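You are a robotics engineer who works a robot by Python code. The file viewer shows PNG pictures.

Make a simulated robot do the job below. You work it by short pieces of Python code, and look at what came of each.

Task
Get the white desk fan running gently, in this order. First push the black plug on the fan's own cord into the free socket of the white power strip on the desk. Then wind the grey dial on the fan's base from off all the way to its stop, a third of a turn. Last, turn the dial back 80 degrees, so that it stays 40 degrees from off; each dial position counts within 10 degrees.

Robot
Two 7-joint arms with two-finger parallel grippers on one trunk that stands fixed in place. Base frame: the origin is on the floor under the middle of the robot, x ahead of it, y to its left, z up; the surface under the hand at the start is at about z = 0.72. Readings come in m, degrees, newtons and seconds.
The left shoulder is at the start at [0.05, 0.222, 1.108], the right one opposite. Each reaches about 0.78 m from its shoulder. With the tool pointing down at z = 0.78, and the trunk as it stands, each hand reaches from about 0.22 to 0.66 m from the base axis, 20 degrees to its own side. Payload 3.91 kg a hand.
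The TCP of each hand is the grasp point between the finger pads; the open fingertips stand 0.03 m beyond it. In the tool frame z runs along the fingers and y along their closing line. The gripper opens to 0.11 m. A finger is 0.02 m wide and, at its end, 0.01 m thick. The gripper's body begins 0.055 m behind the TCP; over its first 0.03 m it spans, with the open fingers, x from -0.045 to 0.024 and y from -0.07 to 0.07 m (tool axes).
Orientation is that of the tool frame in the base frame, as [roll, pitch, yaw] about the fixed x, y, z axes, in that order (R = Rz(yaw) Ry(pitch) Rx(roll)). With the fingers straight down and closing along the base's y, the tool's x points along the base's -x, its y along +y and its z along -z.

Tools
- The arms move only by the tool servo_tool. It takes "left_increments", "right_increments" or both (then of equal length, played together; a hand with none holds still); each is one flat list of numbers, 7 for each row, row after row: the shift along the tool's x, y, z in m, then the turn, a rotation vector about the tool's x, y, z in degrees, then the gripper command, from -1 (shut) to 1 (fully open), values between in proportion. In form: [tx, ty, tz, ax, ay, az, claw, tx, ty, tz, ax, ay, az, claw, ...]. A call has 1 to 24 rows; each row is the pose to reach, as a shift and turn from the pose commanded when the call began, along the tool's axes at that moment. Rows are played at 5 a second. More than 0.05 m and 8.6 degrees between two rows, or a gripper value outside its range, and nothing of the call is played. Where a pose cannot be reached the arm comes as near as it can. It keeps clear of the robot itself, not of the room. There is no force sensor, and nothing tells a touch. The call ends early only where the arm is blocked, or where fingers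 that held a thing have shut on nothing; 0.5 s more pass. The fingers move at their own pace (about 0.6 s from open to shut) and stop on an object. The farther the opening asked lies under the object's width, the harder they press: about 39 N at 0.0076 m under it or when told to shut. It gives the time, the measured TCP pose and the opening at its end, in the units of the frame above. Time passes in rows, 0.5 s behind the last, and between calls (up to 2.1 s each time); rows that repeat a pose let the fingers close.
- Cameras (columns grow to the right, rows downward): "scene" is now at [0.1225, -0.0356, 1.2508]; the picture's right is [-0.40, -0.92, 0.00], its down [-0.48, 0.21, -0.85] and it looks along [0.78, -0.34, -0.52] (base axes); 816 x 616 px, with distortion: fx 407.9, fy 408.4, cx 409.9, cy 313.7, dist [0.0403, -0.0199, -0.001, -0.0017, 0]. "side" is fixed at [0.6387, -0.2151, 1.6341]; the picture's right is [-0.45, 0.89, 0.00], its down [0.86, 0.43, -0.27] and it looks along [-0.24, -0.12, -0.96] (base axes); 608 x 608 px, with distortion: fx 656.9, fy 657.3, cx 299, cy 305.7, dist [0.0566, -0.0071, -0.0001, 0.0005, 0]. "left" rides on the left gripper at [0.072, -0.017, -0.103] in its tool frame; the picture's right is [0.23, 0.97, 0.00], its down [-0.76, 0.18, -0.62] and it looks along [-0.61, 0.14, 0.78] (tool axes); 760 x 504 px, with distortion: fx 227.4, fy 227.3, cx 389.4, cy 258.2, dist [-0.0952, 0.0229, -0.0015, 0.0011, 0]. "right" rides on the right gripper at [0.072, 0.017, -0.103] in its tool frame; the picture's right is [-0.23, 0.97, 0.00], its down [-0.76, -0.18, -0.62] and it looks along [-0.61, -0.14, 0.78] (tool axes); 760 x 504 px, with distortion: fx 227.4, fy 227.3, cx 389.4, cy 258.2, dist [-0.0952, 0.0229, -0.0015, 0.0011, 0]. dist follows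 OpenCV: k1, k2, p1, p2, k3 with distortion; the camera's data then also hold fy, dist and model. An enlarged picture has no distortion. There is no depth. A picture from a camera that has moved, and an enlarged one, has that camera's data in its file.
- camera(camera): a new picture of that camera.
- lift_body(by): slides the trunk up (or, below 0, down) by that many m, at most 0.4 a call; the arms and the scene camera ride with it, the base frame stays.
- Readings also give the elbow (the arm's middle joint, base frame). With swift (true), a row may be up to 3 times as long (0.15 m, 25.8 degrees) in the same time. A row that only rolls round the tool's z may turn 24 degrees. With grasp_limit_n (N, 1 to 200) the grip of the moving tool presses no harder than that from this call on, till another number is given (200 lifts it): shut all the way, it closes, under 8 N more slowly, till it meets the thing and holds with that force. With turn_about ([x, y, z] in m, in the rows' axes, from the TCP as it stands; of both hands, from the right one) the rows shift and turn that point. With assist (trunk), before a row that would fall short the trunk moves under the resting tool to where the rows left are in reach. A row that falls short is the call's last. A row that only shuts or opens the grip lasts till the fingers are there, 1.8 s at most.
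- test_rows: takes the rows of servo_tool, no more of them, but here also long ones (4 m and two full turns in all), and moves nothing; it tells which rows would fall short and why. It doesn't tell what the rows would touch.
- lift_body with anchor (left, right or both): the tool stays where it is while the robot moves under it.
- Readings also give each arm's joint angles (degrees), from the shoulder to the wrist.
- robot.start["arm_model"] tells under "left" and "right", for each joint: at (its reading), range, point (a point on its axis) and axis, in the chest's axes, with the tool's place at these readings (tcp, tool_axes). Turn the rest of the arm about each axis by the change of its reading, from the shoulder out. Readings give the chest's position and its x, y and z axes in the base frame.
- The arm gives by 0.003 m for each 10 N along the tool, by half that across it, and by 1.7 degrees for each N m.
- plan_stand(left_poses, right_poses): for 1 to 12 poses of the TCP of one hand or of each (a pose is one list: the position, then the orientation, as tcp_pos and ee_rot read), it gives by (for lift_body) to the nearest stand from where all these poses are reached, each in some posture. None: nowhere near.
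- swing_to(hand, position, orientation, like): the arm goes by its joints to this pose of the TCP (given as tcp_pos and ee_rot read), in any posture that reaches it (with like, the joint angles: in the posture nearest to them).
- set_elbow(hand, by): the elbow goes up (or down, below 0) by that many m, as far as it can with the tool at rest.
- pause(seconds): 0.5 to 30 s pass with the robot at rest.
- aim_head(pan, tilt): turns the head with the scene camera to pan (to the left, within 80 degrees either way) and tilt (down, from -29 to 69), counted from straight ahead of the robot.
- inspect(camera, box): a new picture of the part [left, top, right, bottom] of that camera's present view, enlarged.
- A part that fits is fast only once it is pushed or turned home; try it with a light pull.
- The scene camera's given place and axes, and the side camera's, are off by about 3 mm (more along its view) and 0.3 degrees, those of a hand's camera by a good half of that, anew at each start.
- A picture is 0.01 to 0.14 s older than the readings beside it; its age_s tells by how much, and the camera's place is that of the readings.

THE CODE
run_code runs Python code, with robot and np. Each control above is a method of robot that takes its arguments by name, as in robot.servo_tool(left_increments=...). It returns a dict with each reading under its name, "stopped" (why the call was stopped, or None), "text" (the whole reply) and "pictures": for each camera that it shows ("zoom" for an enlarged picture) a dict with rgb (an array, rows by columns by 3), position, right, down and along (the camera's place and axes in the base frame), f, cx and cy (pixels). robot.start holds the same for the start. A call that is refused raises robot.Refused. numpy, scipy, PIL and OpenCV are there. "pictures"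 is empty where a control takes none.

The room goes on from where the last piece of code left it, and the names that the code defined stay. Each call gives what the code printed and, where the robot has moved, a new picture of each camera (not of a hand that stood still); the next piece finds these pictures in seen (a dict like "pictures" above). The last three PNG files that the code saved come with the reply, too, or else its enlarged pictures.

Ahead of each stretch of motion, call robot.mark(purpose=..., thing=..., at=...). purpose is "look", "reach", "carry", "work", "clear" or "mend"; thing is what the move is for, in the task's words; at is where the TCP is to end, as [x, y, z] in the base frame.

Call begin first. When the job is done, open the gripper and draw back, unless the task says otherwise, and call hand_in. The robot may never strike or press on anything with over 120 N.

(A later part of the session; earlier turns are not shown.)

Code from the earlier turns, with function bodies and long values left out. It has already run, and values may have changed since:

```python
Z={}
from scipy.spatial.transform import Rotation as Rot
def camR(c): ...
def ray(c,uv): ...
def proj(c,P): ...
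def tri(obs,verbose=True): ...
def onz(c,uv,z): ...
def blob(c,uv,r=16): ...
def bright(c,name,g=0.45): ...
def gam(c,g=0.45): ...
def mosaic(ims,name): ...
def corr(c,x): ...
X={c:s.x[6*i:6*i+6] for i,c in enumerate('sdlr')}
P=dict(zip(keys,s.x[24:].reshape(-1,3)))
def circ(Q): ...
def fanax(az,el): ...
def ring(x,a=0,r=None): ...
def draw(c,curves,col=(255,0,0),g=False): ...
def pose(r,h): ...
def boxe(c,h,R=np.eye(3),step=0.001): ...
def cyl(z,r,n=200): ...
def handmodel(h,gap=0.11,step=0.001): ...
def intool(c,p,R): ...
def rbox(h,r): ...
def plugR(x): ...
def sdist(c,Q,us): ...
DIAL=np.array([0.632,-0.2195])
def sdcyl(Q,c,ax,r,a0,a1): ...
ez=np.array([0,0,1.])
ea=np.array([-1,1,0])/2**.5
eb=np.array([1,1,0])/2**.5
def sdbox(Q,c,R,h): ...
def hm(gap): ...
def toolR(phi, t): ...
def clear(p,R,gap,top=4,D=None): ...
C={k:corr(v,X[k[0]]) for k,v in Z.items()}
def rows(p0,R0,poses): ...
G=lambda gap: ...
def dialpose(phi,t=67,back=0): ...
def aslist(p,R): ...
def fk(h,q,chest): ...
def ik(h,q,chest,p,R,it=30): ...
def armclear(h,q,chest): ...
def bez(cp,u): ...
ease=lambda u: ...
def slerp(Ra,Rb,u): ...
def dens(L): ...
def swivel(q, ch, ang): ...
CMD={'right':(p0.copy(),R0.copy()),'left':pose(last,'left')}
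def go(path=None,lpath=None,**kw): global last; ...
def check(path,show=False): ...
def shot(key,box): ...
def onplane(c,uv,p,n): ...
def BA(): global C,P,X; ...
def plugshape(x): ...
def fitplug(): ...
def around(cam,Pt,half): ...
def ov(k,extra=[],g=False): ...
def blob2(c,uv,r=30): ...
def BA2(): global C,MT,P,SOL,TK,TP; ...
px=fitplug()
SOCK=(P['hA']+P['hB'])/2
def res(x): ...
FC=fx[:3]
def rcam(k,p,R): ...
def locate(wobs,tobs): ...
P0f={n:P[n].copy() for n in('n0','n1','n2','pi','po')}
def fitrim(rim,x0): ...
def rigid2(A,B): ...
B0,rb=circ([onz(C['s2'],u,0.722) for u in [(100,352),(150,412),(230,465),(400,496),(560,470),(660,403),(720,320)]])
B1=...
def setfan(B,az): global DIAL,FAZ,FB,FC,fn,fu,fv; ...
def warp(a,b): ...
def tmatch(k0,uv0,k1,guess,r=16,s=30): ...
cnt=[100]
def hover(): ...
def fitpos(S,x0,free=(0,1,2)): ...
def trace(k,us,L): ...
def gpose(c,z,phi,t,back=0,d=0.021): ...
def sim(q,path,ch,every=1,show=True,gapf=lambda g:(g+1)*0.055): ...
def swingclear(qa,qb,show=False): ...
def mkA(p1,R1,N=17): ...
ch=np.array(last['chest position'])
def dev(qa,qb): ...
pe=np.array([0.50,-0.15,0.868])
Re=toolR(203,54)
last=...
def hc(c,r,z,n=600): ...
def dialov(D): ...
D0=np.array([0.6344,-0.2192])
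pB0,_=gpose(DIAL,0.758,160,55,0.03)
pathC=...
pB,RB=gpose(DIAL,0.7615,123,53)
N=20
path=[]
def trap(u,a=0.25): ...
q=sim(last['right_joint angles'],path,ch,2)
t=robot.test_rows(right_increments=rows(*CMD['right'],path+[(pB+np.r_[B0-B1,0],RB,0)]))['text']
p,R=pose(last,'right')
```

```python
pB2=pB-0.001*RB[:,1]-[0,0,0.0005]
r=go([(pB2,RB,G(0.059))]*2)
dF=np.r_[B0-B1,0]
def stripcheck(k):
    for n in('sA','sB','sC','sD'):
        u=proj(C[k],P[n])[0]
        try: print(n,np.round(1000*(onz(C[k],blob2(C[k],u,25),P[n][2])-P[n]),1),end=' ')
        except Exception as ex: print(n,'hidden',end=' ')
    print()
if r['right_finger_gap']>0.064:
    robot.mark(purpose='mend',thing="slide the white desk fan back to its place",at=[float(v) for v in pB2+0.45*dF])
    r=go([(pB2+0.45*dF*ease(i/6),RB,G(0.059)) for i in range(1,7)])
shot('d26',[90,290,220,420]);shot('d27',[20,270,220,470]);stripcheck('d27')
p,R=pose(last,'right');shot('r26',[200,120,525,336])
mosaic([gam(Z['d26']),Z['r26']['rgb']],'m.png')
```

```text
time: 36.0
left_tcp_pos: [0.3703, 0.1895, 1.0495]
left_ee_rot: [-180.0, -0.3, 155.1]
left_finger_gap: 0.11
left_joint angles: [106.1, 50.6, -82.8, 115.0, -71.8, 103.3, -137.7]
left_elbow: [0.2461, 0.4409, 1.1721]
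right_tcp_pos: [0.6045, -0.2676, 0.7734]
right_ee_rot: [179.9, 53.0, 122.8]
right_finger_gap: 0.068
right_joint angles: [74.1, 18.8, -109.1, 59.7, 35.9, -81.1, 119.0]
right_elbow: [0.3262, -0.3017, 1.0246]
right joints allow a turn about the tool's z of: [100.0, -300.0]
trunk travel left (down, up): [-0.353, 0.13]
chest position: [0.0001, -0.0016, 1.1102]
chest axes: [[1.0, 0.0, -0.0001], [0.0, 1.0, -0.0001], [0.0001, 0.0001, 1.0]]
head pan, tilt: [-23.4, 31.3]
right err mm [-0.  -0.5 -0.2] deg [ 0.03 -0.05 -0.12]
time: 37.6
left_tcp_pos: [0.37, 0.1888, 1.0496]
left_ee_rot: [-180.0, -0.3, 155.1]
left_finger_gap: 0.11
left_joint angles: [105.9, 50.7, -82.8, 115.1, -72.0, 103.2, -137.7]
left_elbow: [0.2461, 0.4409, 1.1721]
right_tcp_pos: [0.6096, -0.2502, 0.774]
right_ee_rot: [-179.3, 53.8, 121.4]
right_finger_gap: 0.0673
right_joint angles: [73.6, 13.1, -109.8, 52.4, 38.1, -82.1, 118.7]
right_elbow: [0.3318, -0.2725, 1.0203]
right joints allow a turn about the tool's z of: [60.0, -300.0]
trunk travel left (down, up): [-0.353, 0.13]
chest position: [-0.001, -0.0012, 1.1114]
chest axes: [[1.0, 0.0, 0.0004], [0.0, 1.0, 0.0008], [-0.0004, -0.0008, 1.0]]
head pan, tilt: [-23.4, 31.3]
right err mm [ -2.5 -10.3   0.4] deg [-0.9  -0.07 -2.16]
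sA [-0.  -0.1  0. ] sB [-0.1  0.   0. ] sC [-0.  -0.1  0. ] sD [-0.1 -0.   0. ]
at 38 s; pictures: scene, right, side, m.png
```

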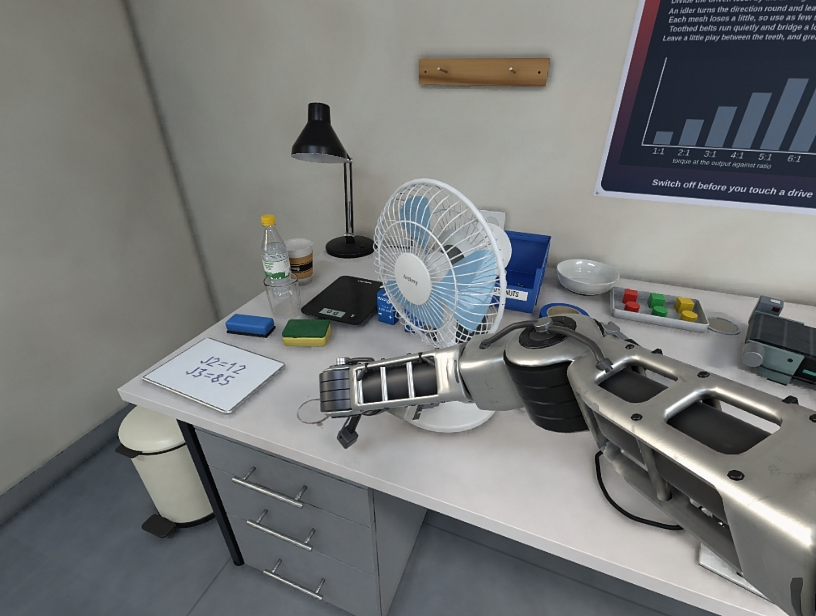

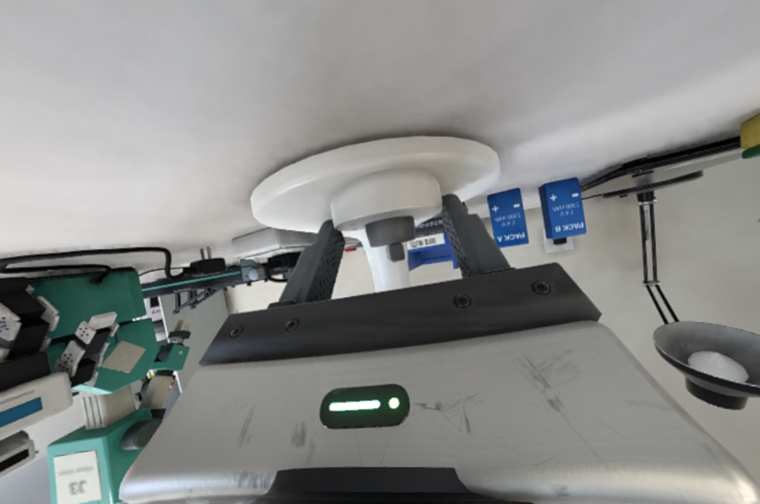

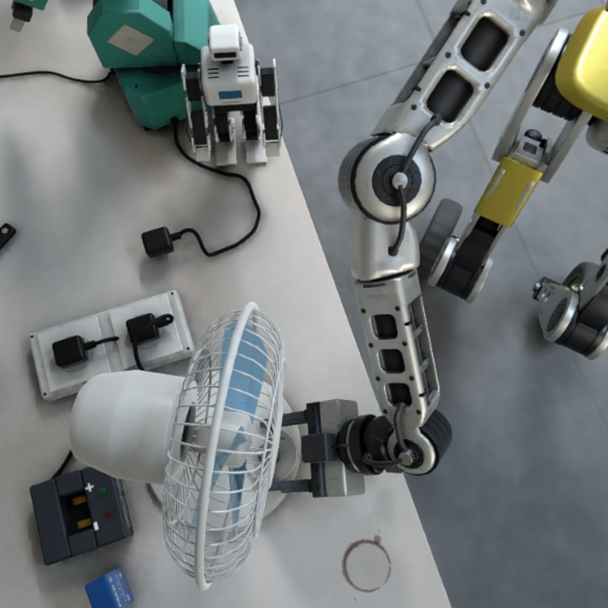

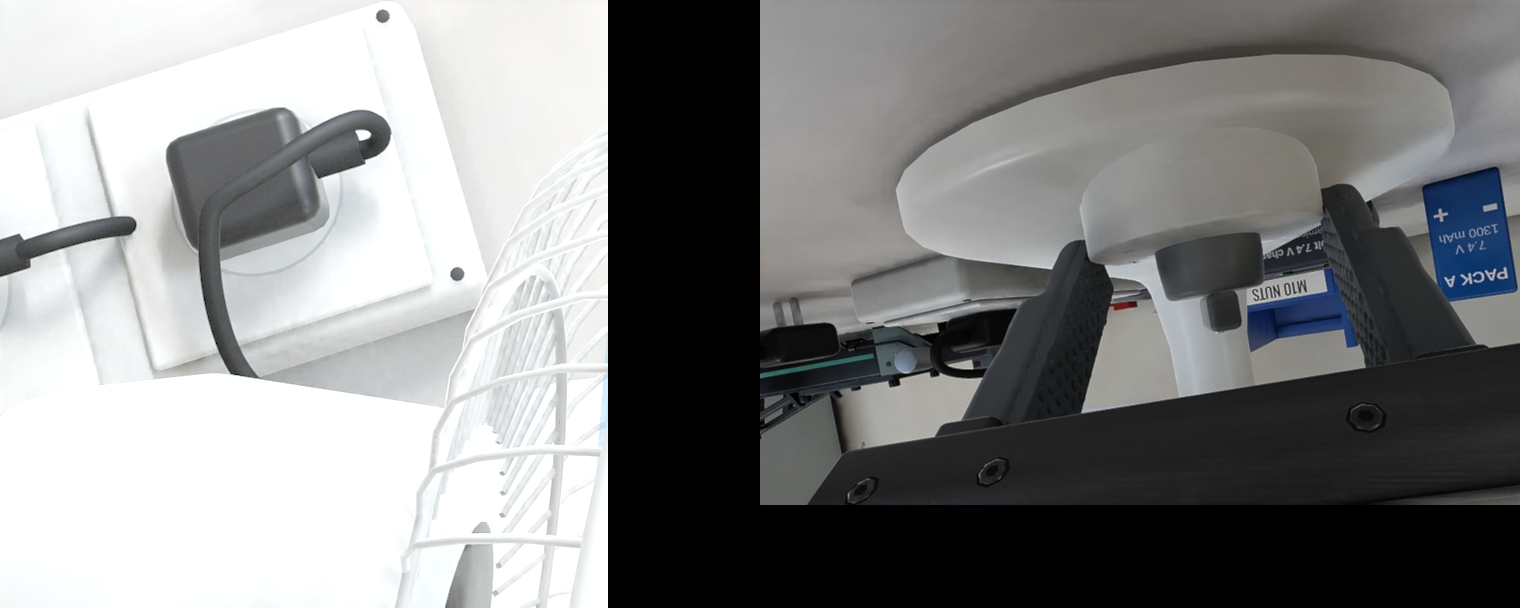

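```python
def dragpose(s,yaw):
    R=toolR(123+yaw,53);return pB2+RB[:,2]*0.021+s*dF-R[:,2]*0.021,R,G(0.059)
path=[dragpose(0.45+0.4*ease(i/6),1.5*ease(i/6)) for i in range(1,7)]
robot.mark(purpose='mend',thing="slide the white desk fan back to its place",at=[float(v) for v in path[-1][0]])
r=go(path)
shot('d28',[90,290,220,420]);shot('d27',[20,270,220,470]);stripcheck('d27')
shot('r28',[200,120,525,336])
mosaic([gam(Z['d28']),Z['r28']['rgb']],'m.png')
```

```text
time: 39.0
left_tcp_pos: [0.3706, 0.1884, 1.0504]
left_ee_rot: [-180.0, -0.2, 155.1]
left_finger_gap: 0.11
left_joint angles: [106.0, 50.7, -82.8, 115.1, -72.0, 103.2, -137.7]
left_elbow: [0.2461, 0.4409, 1.1721]
right_tcp_pos: [0.6166, -0.2239, 0.7725]
right_ee_rot: [-179.3, 53.8, 122.4]
right_finger_gap: 0.0673
right_joint angles: [72.8, 8.9, -108.9, 48.0, 37.8, -81.7, 117.2]
right_elbow: [0.3324, -0.2514, 1.0158]
right joints allow a turn about the tool's z of: [60.0, -300.0]
trunk travel left (down, up): [-0.353, 0.13]
chest position: [-0.0011, -0.0012, 1.1115]
chest axes: [[1.0, 0.0, 0.0005], [0.0, 1.0, 0.0009], [-0.0005, -0.0009, 1.0]]
head pan, tilt: [-23.4, 31.3]
right err mm [-1.9 -8.  -1.1] deg [-0.9  -0.09 -2.66]
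sA [-0.  -0.1  0. ] sB [-0.1 -0.   0. ] sC [-0.  -0.1  0. ] sD [-0.1 -0.   0. ]
at 39 s; pictures: scene, right, side, m.png
```

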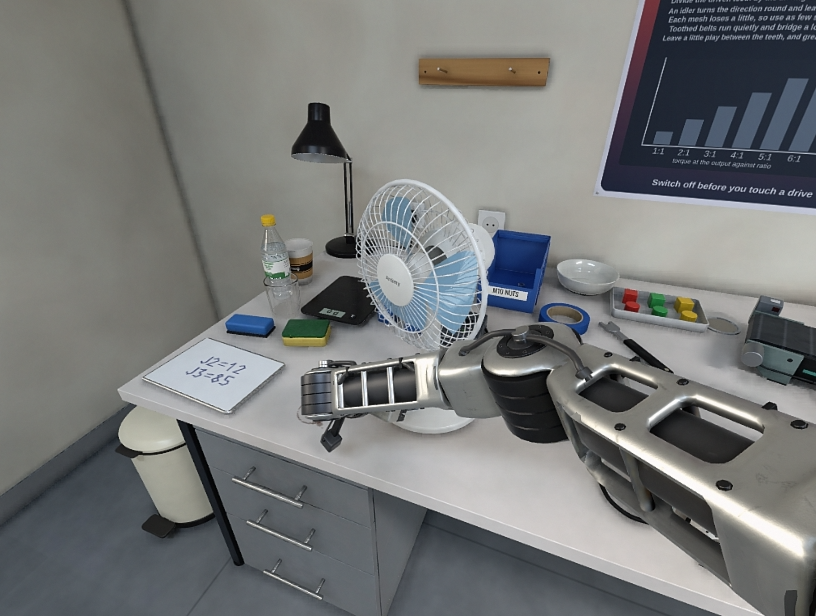

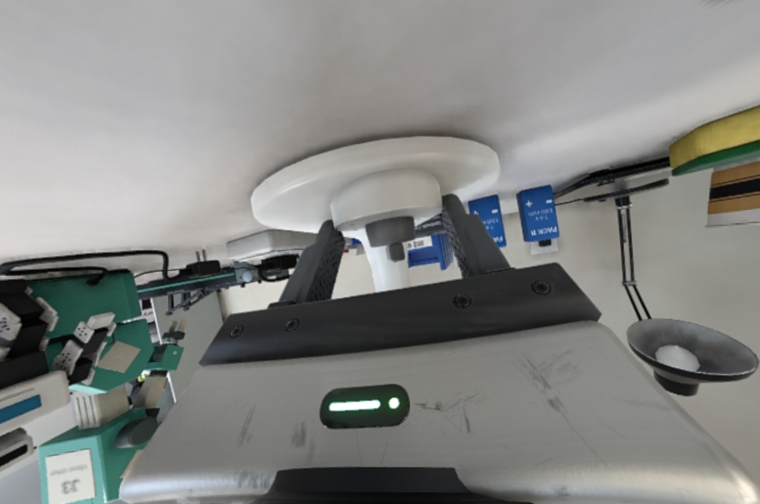

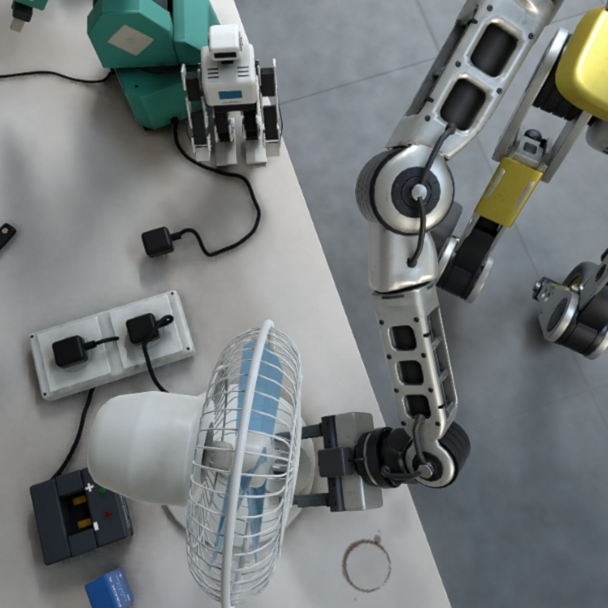

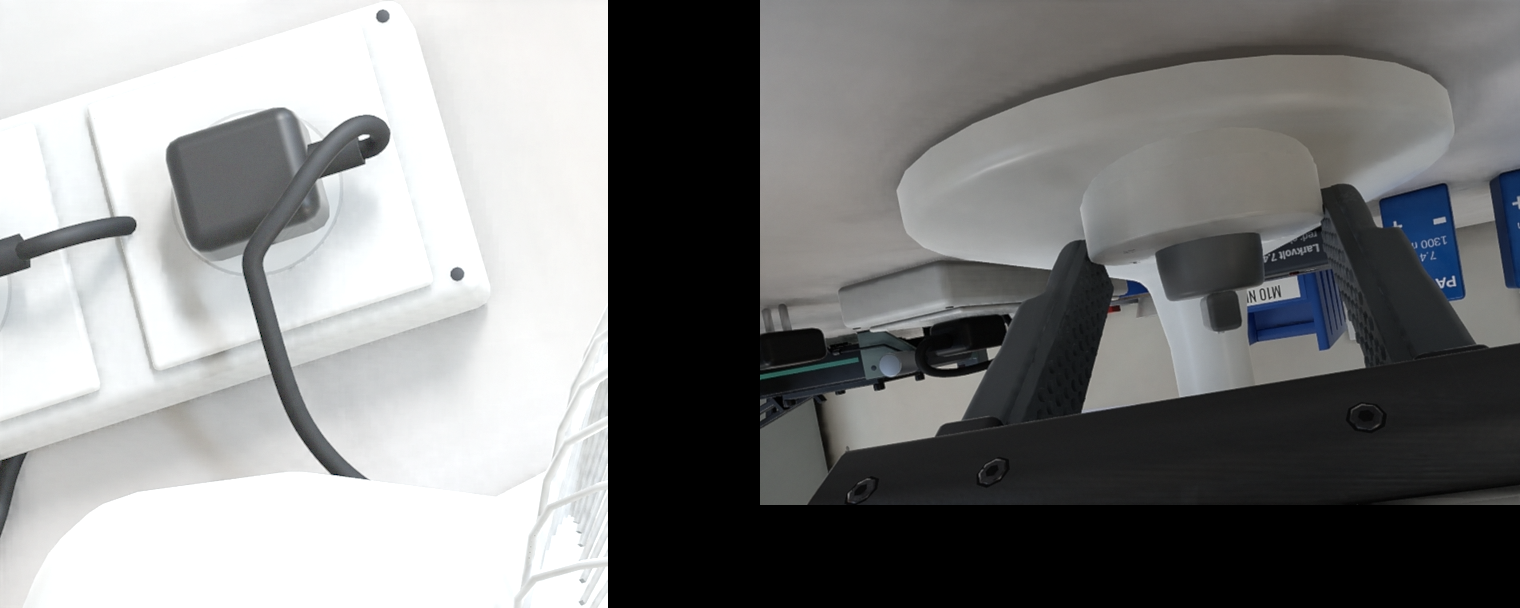

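```python
path=[dragpose(0.85+0.23*ease(i/4),1.5) for i in range(1,5)]
p_,R_,_=dragpose(0.95,-0.8)
path+=[dragpose(1.01,0.3),(p_,R_,G(0.059)),(p_,R_,G(0.082))]
robot.mark(purpose='mend',thing="slide the white desk fan back to its place",at=[float(v) for v in p_])
r=go(path)
shot('d29',[90,290,220,420]);shot('d27',[20,270,220,470]);stripcheck('d27')
shot('d30',[245,425,345,525])
p,R=pose(last,'right');shot('r29',[255,120,525,300]);C['r29']=rcam('r29',p,R)
Dn=(p+R[:,2]*0.021)[:2];print(Dn)
mosaic([gam(Z['d29']),draw(C['r29'],dialov(Dn)),draw(C['d30'],dialov(Dn)),Z['d30']['rgb']],'m.png')
```

```text
time: 40.7
left_tcp_pos: [0.3711, 0.1902, 1.0505]
left_ee_rot: [-180.0, -0.3, 155.1]
left_finger_gap: 0.11
left_joint angles: [106.0, 50.7, -82.8, 115.1, -72.0, 103.2, -137.7]
left_elbow: [0.2461, 0.4409, 1.1721]
right_tcp_pos: [0.6206, -0.2102, 0.7741]
right_ee_rot: [179.9, 52.9, 122.1]
right_finger_gap: 0.0816
right_joint angles: [72.4, 6.4, -107.7, 45.0, 38.0, -81.2, 116.3]
right_elbow: [0.3322, -0.236, 1.0162]
right joints allow a turn about the tool's z of: [60.0, -290.0]
trunk travel left (down, up): [-0.353, 0.13]
chest position: [0.0004, 0.0, 1.1104]
chest axes: [[1.0, 0.0, 0.0], [0.0, 1.0, 0.0001], [0.0, -0.0001, 1.0]]
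head pan, tilt: [-23.4, 31.3]
right err mm [-0.1 -0.7  0.5] deg [ 0.12  0.   -0.02]
sA [-0.  -0.1  0. ] sB [-0.1  0.   0. ] sC [-0.  -0.1  0. ] sD [-0.1 -0.   0. ] 
[ 0.6295 -0.2244]
at 41 s; pictures: scene, right, side, m.png
```

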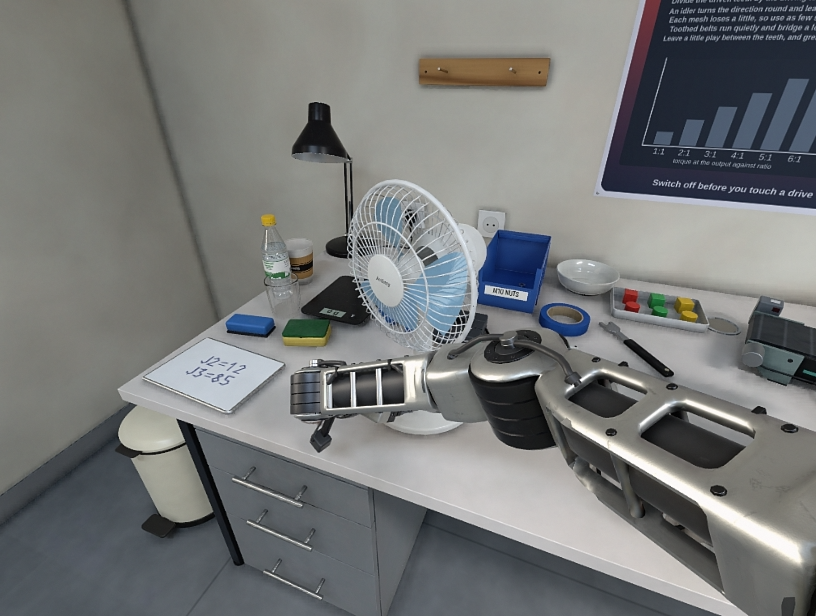

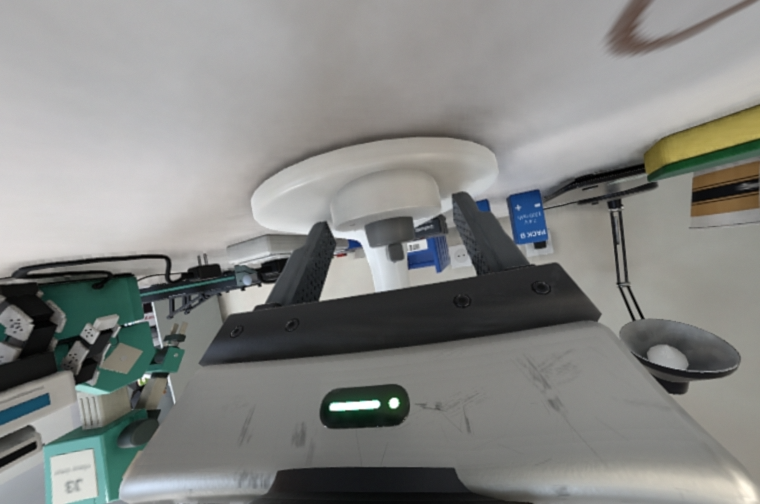

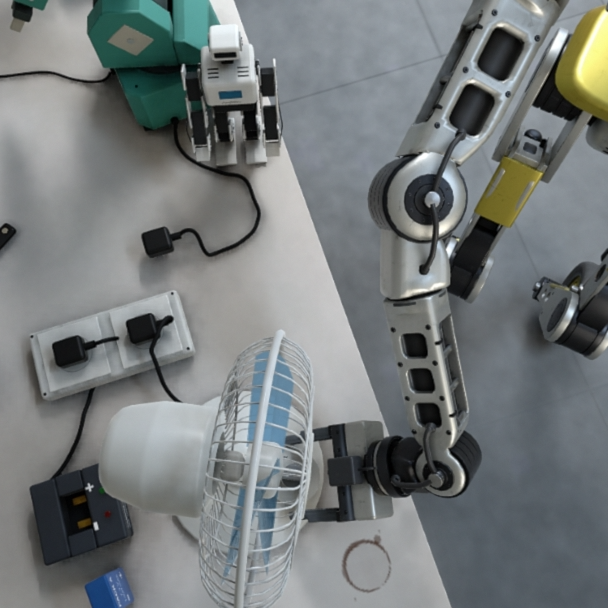

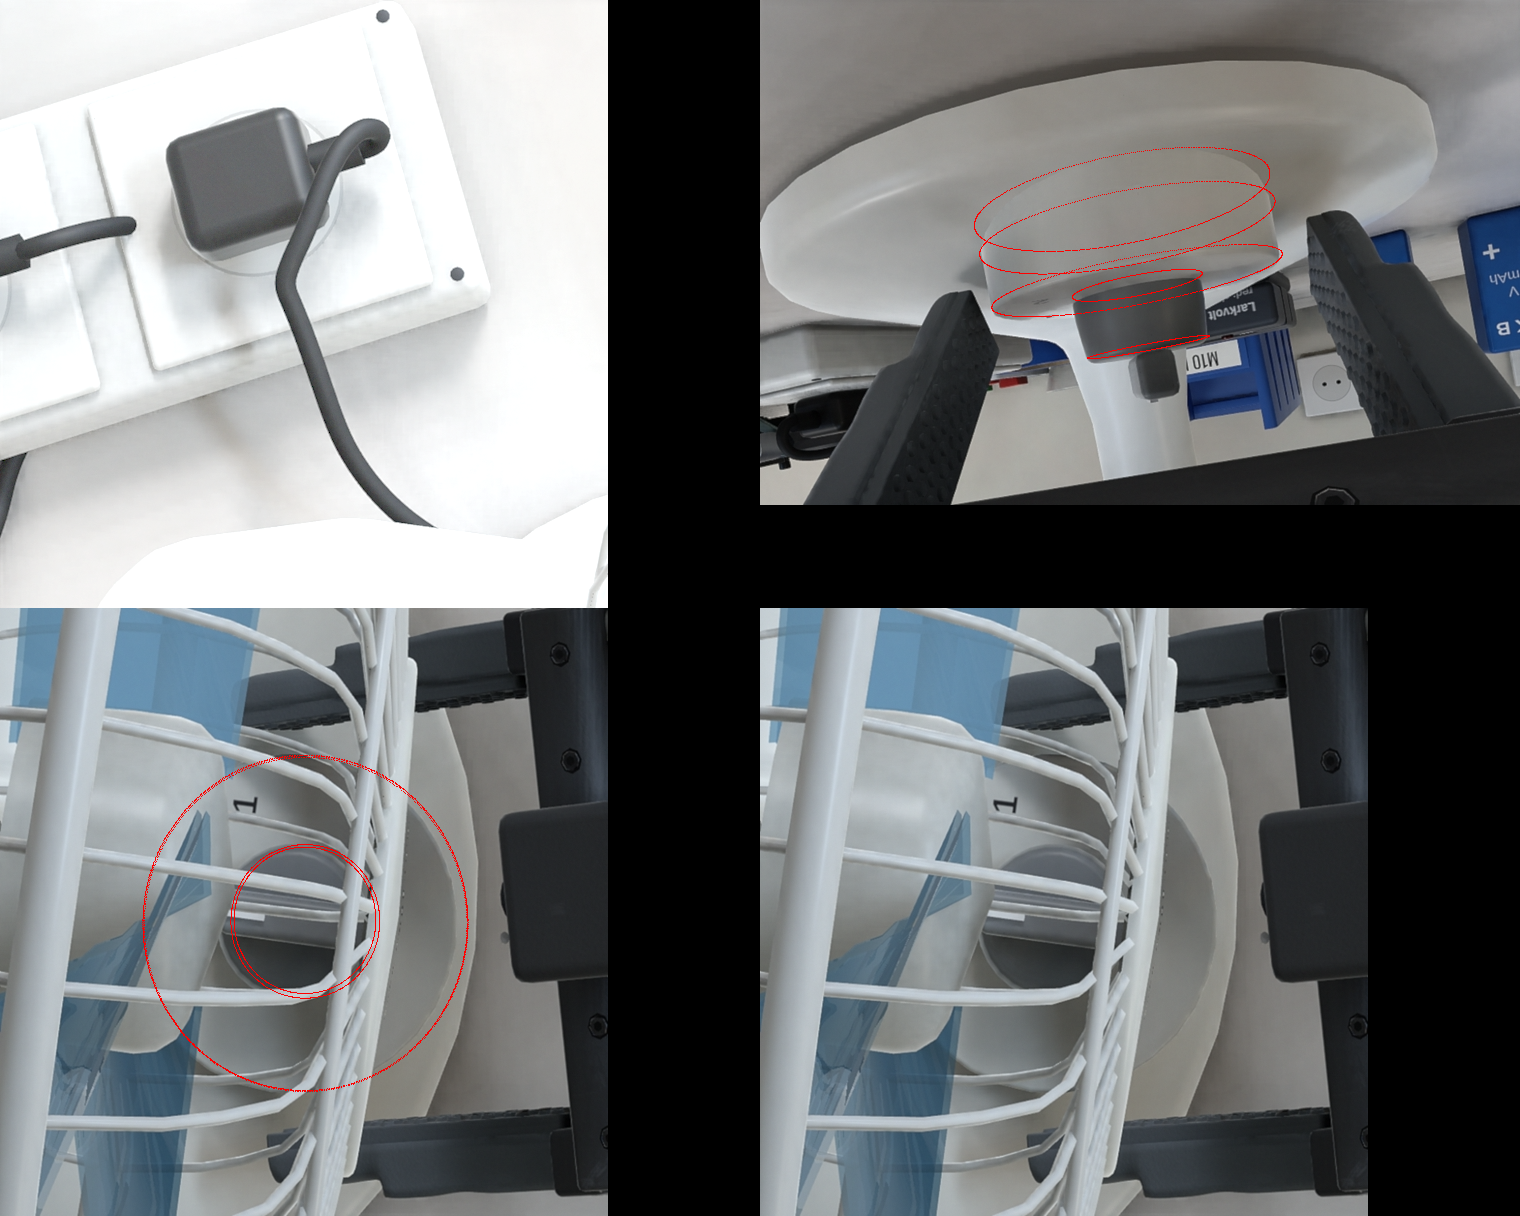

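```python
c1,r1=circ([onz(C['d30'],u,0.7566) for u in [(410,197),(440,245),(454,290),(457,325),(452,365),(432,410),(410,437),(392,452),(290,482),(240,472),(205,455),(175,433)]]);print(c1,r1)
c2,r2=circ([onz(C['d30'],u,0.7566) for u in [(297,238),(255,251),(340,250),(222,335),(240,368),(350,368)]]);print(c2,r2)
n1=onz(C['d30'],(245,195.5),0.7566);cD=(c1+c2)/2
print(n1,np.degrees(np.arctan2(*(n1[:2]-cD)[::-1])),np.degrees(np.arctan2(*(P0f['n1'][:2]-D0)[::-1])))
C['dfull']=corr(seen['side'],X['d']);C['sfull']=corr(seen['scene'],X['s'])
fx=fitrim({'dfull':[(281,333),(267,385),(256,450),(248,520),(242,580)],'d30':[(92,0),(57,250),(27,550)],'sfull':[(395,181),(420,187),(450,215),(470,260),(473,300),(460,338)]},[0.64,-0.25,0.985,np.radians(108),0])
az=np.degrees(fx[3]);fn_=np.array([np.cos(fx[3]),np.sin(fx[3])]);setfan(cD-0.0635*fn_,az);print(FB-B0,FC,DIAL)
ZG=0.7717
pc,Rc=CMD['right'];g0=pc+Rc[:,2]*0.021;N=13;path=[]
for i in range(1,N+1):
    u=trap(i/N);v=ease(i/4)
    path.append((*gpose(g0[:2]+(DIAL-g0[:2])*v,g0[2]+(ZG+0.003-g0[2])*v-0.003*ease((i-8)/5),122.2+(184-122.2)*u,53+14*ease(i/9)),G(0.082-0.036*ease((i-3)/6))))
q=sim(last['right_joint angles'],path,ch,2)
p2=[(*gpose(DIAL,ZG,ph,67),G(0.031)) for ph in list(range(184,119,-8))+list(range(131,206,12))]
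sim(q,p2,ch,4)
print(robot.test_rows(right_increments=rows(*CMD['right'],path[2::2]+p2))['text'])
```

```text
[ 0.6309 -0.2258] 0.03436438361304064
[ 0.6308 -0.2259] 0.016021440594980372
[ 0.6137 -0.2468  0.7566] -129.3141509695224 -135.32351713417668
[ 0.6405 -0.2491  0.9874  1.9341  0.0178] [110.8178   1.0192] [2.1 0.7 0.6 0.7 2.  0.8 1.5 1.5 1.  0.8 1.4 0.9 0.2 1.4]
[ 0.0028 -0.0046] [ 0.6407 -0.2515  0.9846] [ 0.6309 -0.2258]
[ 0.621 -0.21   0.776] [  73.    8. -108.   48.   37.  -81.  117.] 0.0 [(5.9, 'fing-boss'), (9.6, 'fing-base')] [(66, 'fore-cage')] [ 0.333 -0.242  1.016] 12
[ 0.619 -0.212  0.784] [  75.   13. -111.   59.   33.  -80.  118.] 0.0 [(6.6, 'fing-boss'), (19.4, 'fing-base')] [(59, 'fore-cage')] [ 0.333 -0.269  1.027] 15
[ 0.616 -0.215  0.785] [  77.   19. -117.   70.   23.  -76.  120.] 0.0 [(5.3, 'fing-boss'), (20.1, 'block-cage')] [(57, 'fore-cage')] [ 0.328 -0.301  1.035] 19
[ 0.613 -0.218  0.783] [  78.   25. -122.   78.   11.  -69.  124.] 0.0 [(5.3, 'fing-boss'), (16.5, 'block-cage')] [(60, 'fore-cage')] [ 0.32  -0.33   1.042] 24
[ 0.612 -0.222  0.783] [  80.   30. -126.   83.   -1.  -59.  126.] 0.0 [(5.1, 'fing-boss'), (13.7, 'block-cage')] [(60, 'fore-cage')] [ 0.309 -0.358  1.05 ] 28
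[ 0.612 -0.226  0.781] [  81.   35. -128.   84.  -13.  -48.  129.] 0.0 [(3.4, 'fing-boss'), (13.2, 'cam-desk')] [(57, 'fore-cage')] [ 0.298 -0.379  1.057] 31
[ 0.612 -0.227  0.78 ] [  81.   37. -129.   83.  -17.  -44.  131.] 0.0 [(2.4, 'fing-boss'), (12.1, 'cam-desk')] [(56, 'fore-cage')] [ 0.293 -0.386  1.057] 32
[(2.4, 'fing-boss'), (9.6, 'fing-base'), (12.1, 'cam-desk'), (13.7, 'block-cage'), (18.3, 'fing-neck'), (29.6, 'fing-desk'), (29.9, 'rail-cage')]
[ 0.612 -0.227  0.78 ] [  81.   37. -129.   83.  -17.  -44.  131.] 0.0 [(2.4, 'fing-boss'), (12.1, 'cam-desk')] [(56, 'fore-cage')] [ 0.293 -0.386  1.057] 32
[ 0.614 -0.217  0.78 ] [  77.   22. -122.   75.   12.  -73.  125.] 0.0 [(2.4, 'fing-boss'), (12.1, 'cam-desk')] [(64, 'fore-cage')] [ 0.323 -0.315  1.034] 23
[ 0.621 -0.209  0.78 ] [  69.   -1. -112.   35.   29.  -86.  120.] 0.0 [(2.4, 'fing-boss'), (12.1, 'cam-desk')] [(89, 'fore-desk')] [ 0.325 -0.199  0.995] 14
[ 0.612 -0.221  0.78 ] [  80.   29. -127.   82.    1.  -61.  127.] 0.0 [(2.4, 'fing-boss'), (12.1, 'cam-desk')] [(61, 'fore-cage')] [ 0.313 -0.35   1.05 ] 29
[ 0.613 -0.233  0.78 ] [  77.   44. -122.   77.  -56.  -22.  152.] 0.0 [(2.4, 'fing-boss'), (12.1, 'cam-desk')] [(53, 'upper-toyhead')] [ 0.27  -0.414  1.048] 29
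[(2.4, 'fing-boss'), (12.1, 'cam-desk'), (15.2, 'block-cage'), (19.0, 'fing-base'), (25.2, 'fing-neck'), (33.1, 'flange-cage'), (36.5, 'rail-cage')]
every row is in reach
at 41 s; pictures: scene, side
```

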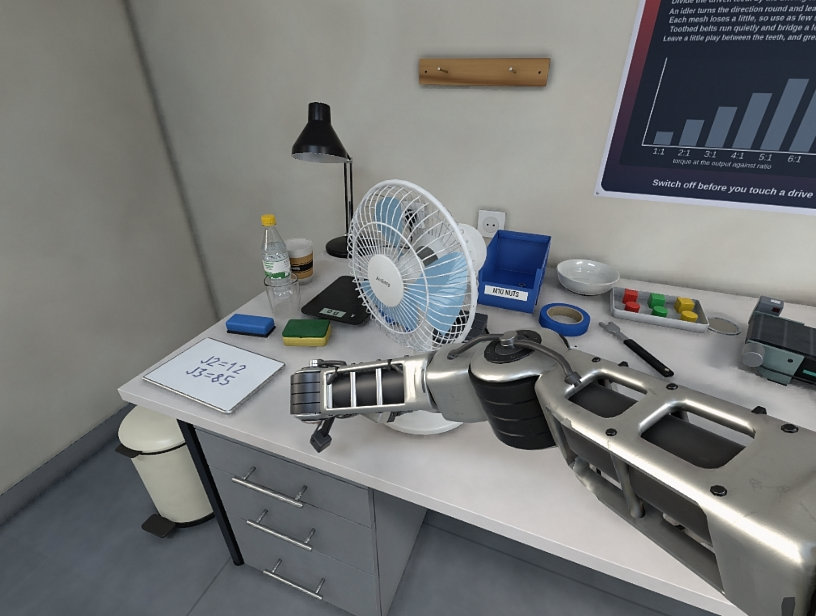

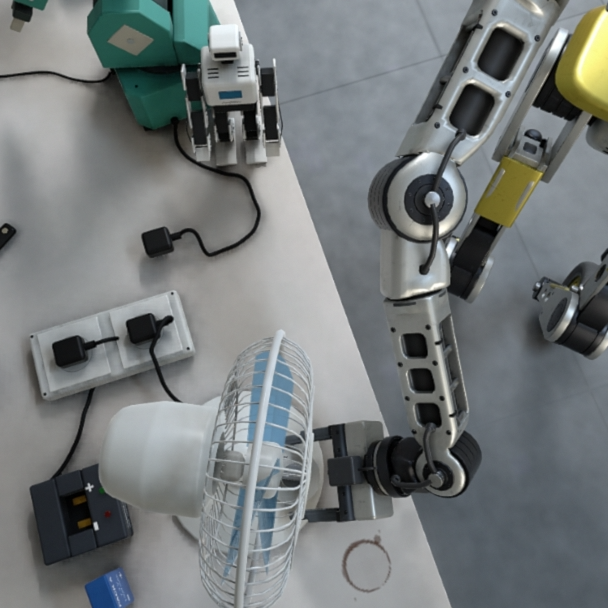

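```python
p,R=pose(last,'right');shot('r30',[225,235,305,290]);C['r30']=rcam('r30',p,R)
pbx=boxe([0,0,0],px[6:9],np.c_[ea,eb,ez],step=0.0004)+SOCK+[0,0,0.0122]
mosaic([gam(Z['r30']),draw(C['r30'],[pbx],g=True)],'m.png')
```

```text
at 41 s; pictures: m.png
```

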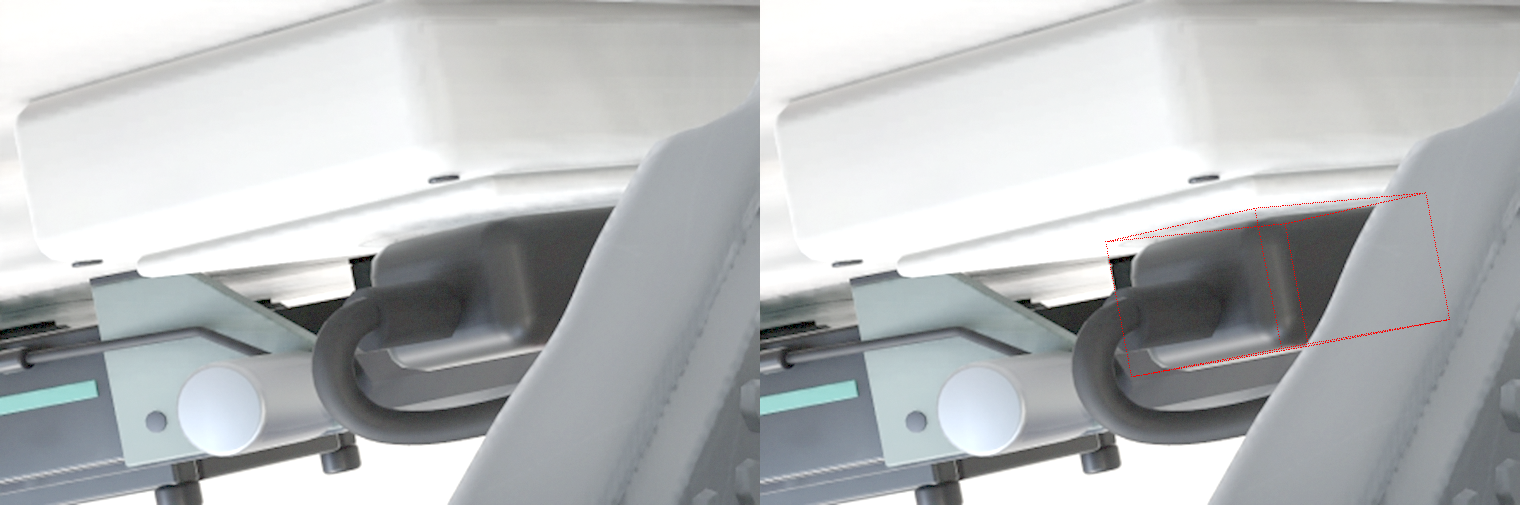

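```python
robot.mark(purpose='reach',thing="the grey dial on the fan's base",at=[float(v) for v in path[-1][0]])
r=go(path)
def ridge(D,ang):
    Rr=Rot.from_euler('z',ang,degrees=True).as_matrix()
    return [boxe([0,0,0],[0.0148,0.0046,0.0056],Rr,0.0002)+np.r_[D,0.7773],boxe([0,0,0],[0.0043,0.001,0.0003],Rr,0.0002)+np.r_[D,0.7833]+Rr[:,0]*0.0102]
def dshots(th):
    cnt[0]+=1;j=str(cnt[0]);p,R=pose(last,'right')
    shot('r'+j,[325,180,455,266]);C['r'+j]=rcam('r'+j,p,R);shot('d'+j,[260,443,326,509]);shot('s'+j,around('scene',np.r_[DIAL,0.77],35))
    o=dialov(DIAL)[3:]+ridge(DIAL,FAZ-180-th)
    mosaic([draw(C['r'+j],o),Z['s'+j]['rgb'],draw(C['d'+j],o),Z['d'+j]['rgb']],'m.png');return j
j=dshots(0)
```

```text
time: 43.6
left_tcp_pos: [0.3711, 0.1902, 1.0504]
left_ee_rot: [-180.0, -0.3, 155.1]
left_finger_gap: 0.11
left_joint angles: [105.9, 50.7, -82.8, 115.2, -72.0, 103.2, -137.7]
left_elbow: [0.2461, 0.4409, 1.1721]
right_tcp_pos: [0.6118, -0.2261, 0.78]
right_ee_rot: [-179.5, 67.0, -175.4]
right_finger_gap: 0.0453
right_joint angles: [77.1, 38.2, -122.7, 83.0, -17.8, -42.8, 126.3]
right_elbow: [0.2851, -0.3916, 1.0484]
right joints allow a turn about the tool's z of: [200.0, -320.0]
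trunk travel left (down, up): [-0.353, 0.13]
chest position: [0.0004, 0.0, 1.1106]
chest axes: [[1.0, 0.0, 0.0], [0.0, 1.0, 0.0], [0.0, 0.0, 1.0]]
head pan, tilt: [-23.4, 31.3]
right err mm [0.2 1.1 0.1] deg [-0.19 -0.01  0.14]
at 44 s; pictures: scene, right, side, m.png
```

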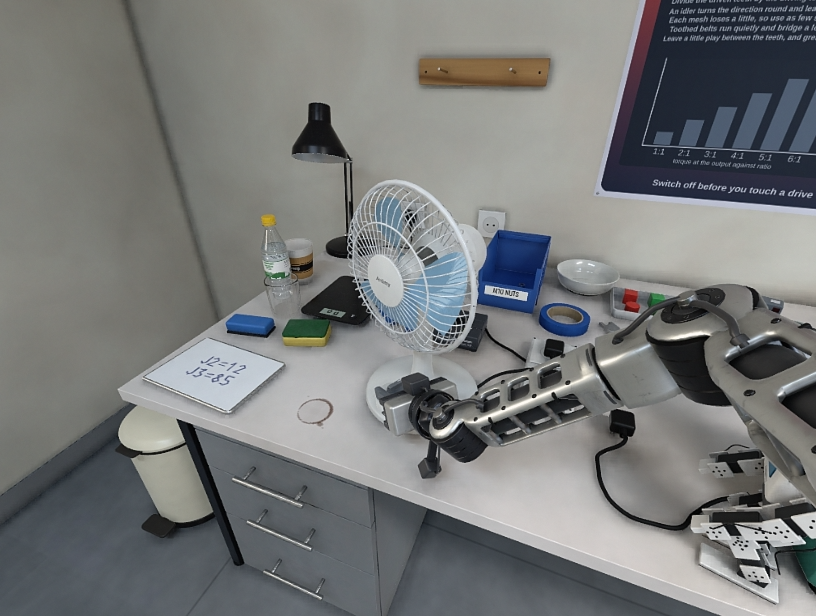

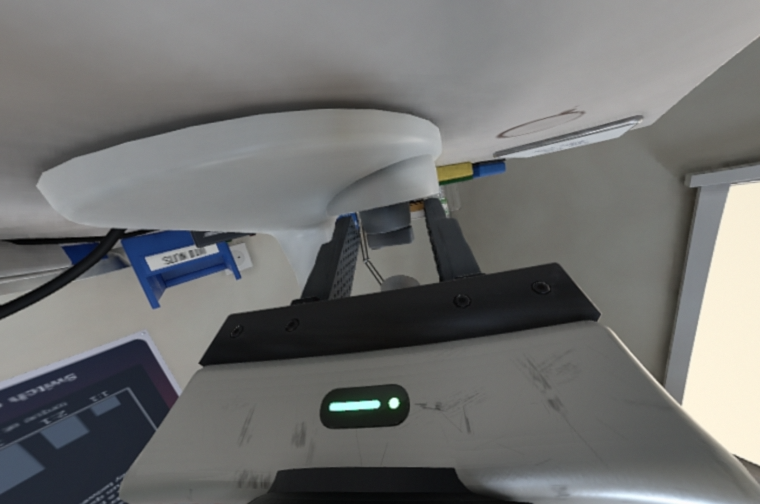

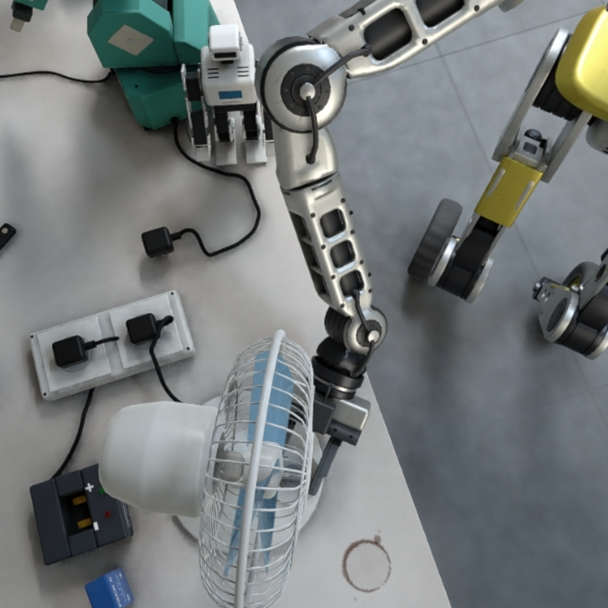

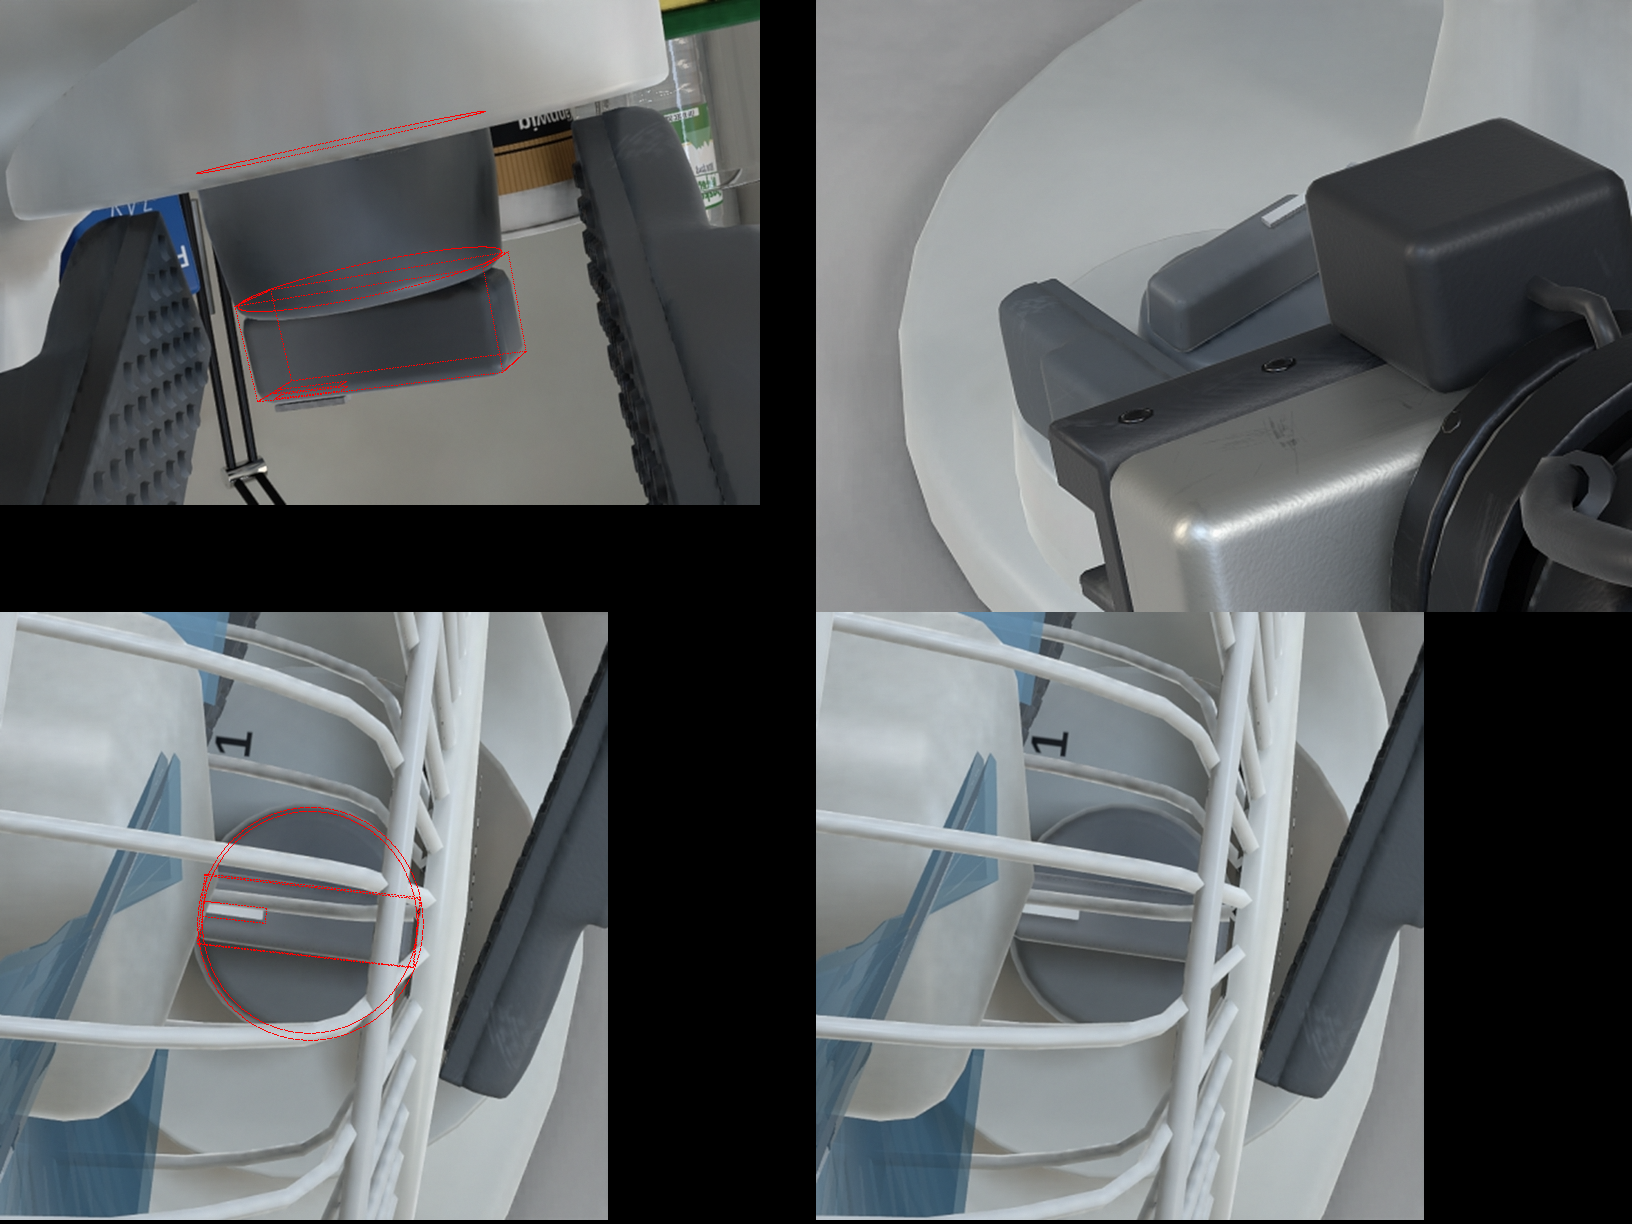

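```python
ZG=0.7724;DC=DIAL+[0,-0.0006]
def sweep(a,b,N,g): return [(*gpose(DC,ZG,a+(b-a)*trap(i/N),67),g) for i in range(1,N+1)]
robot.mark(purpose='work',thing="wind the grey dial from off toward its stop",at=[float(v) for v in gpose(DC,ZG,122,67)[0]])
r=go([(*gpose(DC,ZG,184,67),-1)]*3,grasp_limit_n=20)
if 0.026<r['right_finger_gap']<0.034:
    r=go(sweep(184,122,12,-1))
j=dshots(62)
```

```text
time: 45.0
left_tcp_pos: [0.371, 0.1901, 1.0506]
left_ee_rot: [-180.0, -0.3, 155.1]
left_finger_gap: 0.11
left_joint angles: [105.9, 50.7, -82.8, 115.2, -72.0, 103.2, -137.7]
left_elbow: [0.2461, 0.4409, 1.1721]
right_tcp_pos: [0.6112, -0.229, 0.7816]
right_ee_rot: [-179.5, 67.0, -175.5]
right_finger_gap: 0.0316
right_joint angles: [77.2, 38.5, -122.6, 83.3, -17.6, -42.9, 126.1]
right_elbow: [0.2837, -0.3914, 1.0463]
right joints allow a turn about the tool's z of: [200.0, -320.0]
trunk travel left (down, up): [-0.353, 0.13]
chest position: [0.0003, -0.0001, 1.1106]
chest axes: [[1.0, 0.0, 0.0001], [0.0, 1.0, 0.0002], [-0.0001, -0.0002, 1.0]]
head pan, tilt: [-23.4, 31.3]
right err mm [-0.4 -1.2  1. ] deg [-0.19 -0.01  0.04]
time: 47.8
left_tcp_pos: [0.3711, 0.1901, 1.0506]
left_ee_rot: [-180.0, -0.2, 155.1]
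left_finger_gap: 0.11
left_joint angles: [106.0, 50.6, -82.8, 115.1, -71.9, 103.3, -137.7]
left_elbow: [0.2461, 0.4409, 1.1721]
right_tcp_pos: [0.62, -0.2103, 0.7805]
right_ee_rot: [-179.5, 66.8, 122.6]
right_finger_gap: 0.0316
right_joint angles: [67.5, 2.2, -106.1, 39.7, 22.3, -87.0, 118.9]
right_elbow: [0.3225, -0.2145, 0.9904]
right joints allow a turn about the tool's z of: [60.0, -300.0]
trunk travel left (down, up): [-0.353, 0.13]
chest position: [0.0002, 0.0001, 1.11]
chest axes: [[1.0, 0.0, 0.0], [0.0, 1.0, 0.0001], [0.0, -0.0001, 1.0]]
head pan, tilt: [-23.4, 31.3]
right err mm [-0.6 -0.3 -0.1] deg [0.06 0.27 0.14]
at 48 s; pictures: scene, right, side, m.png
```

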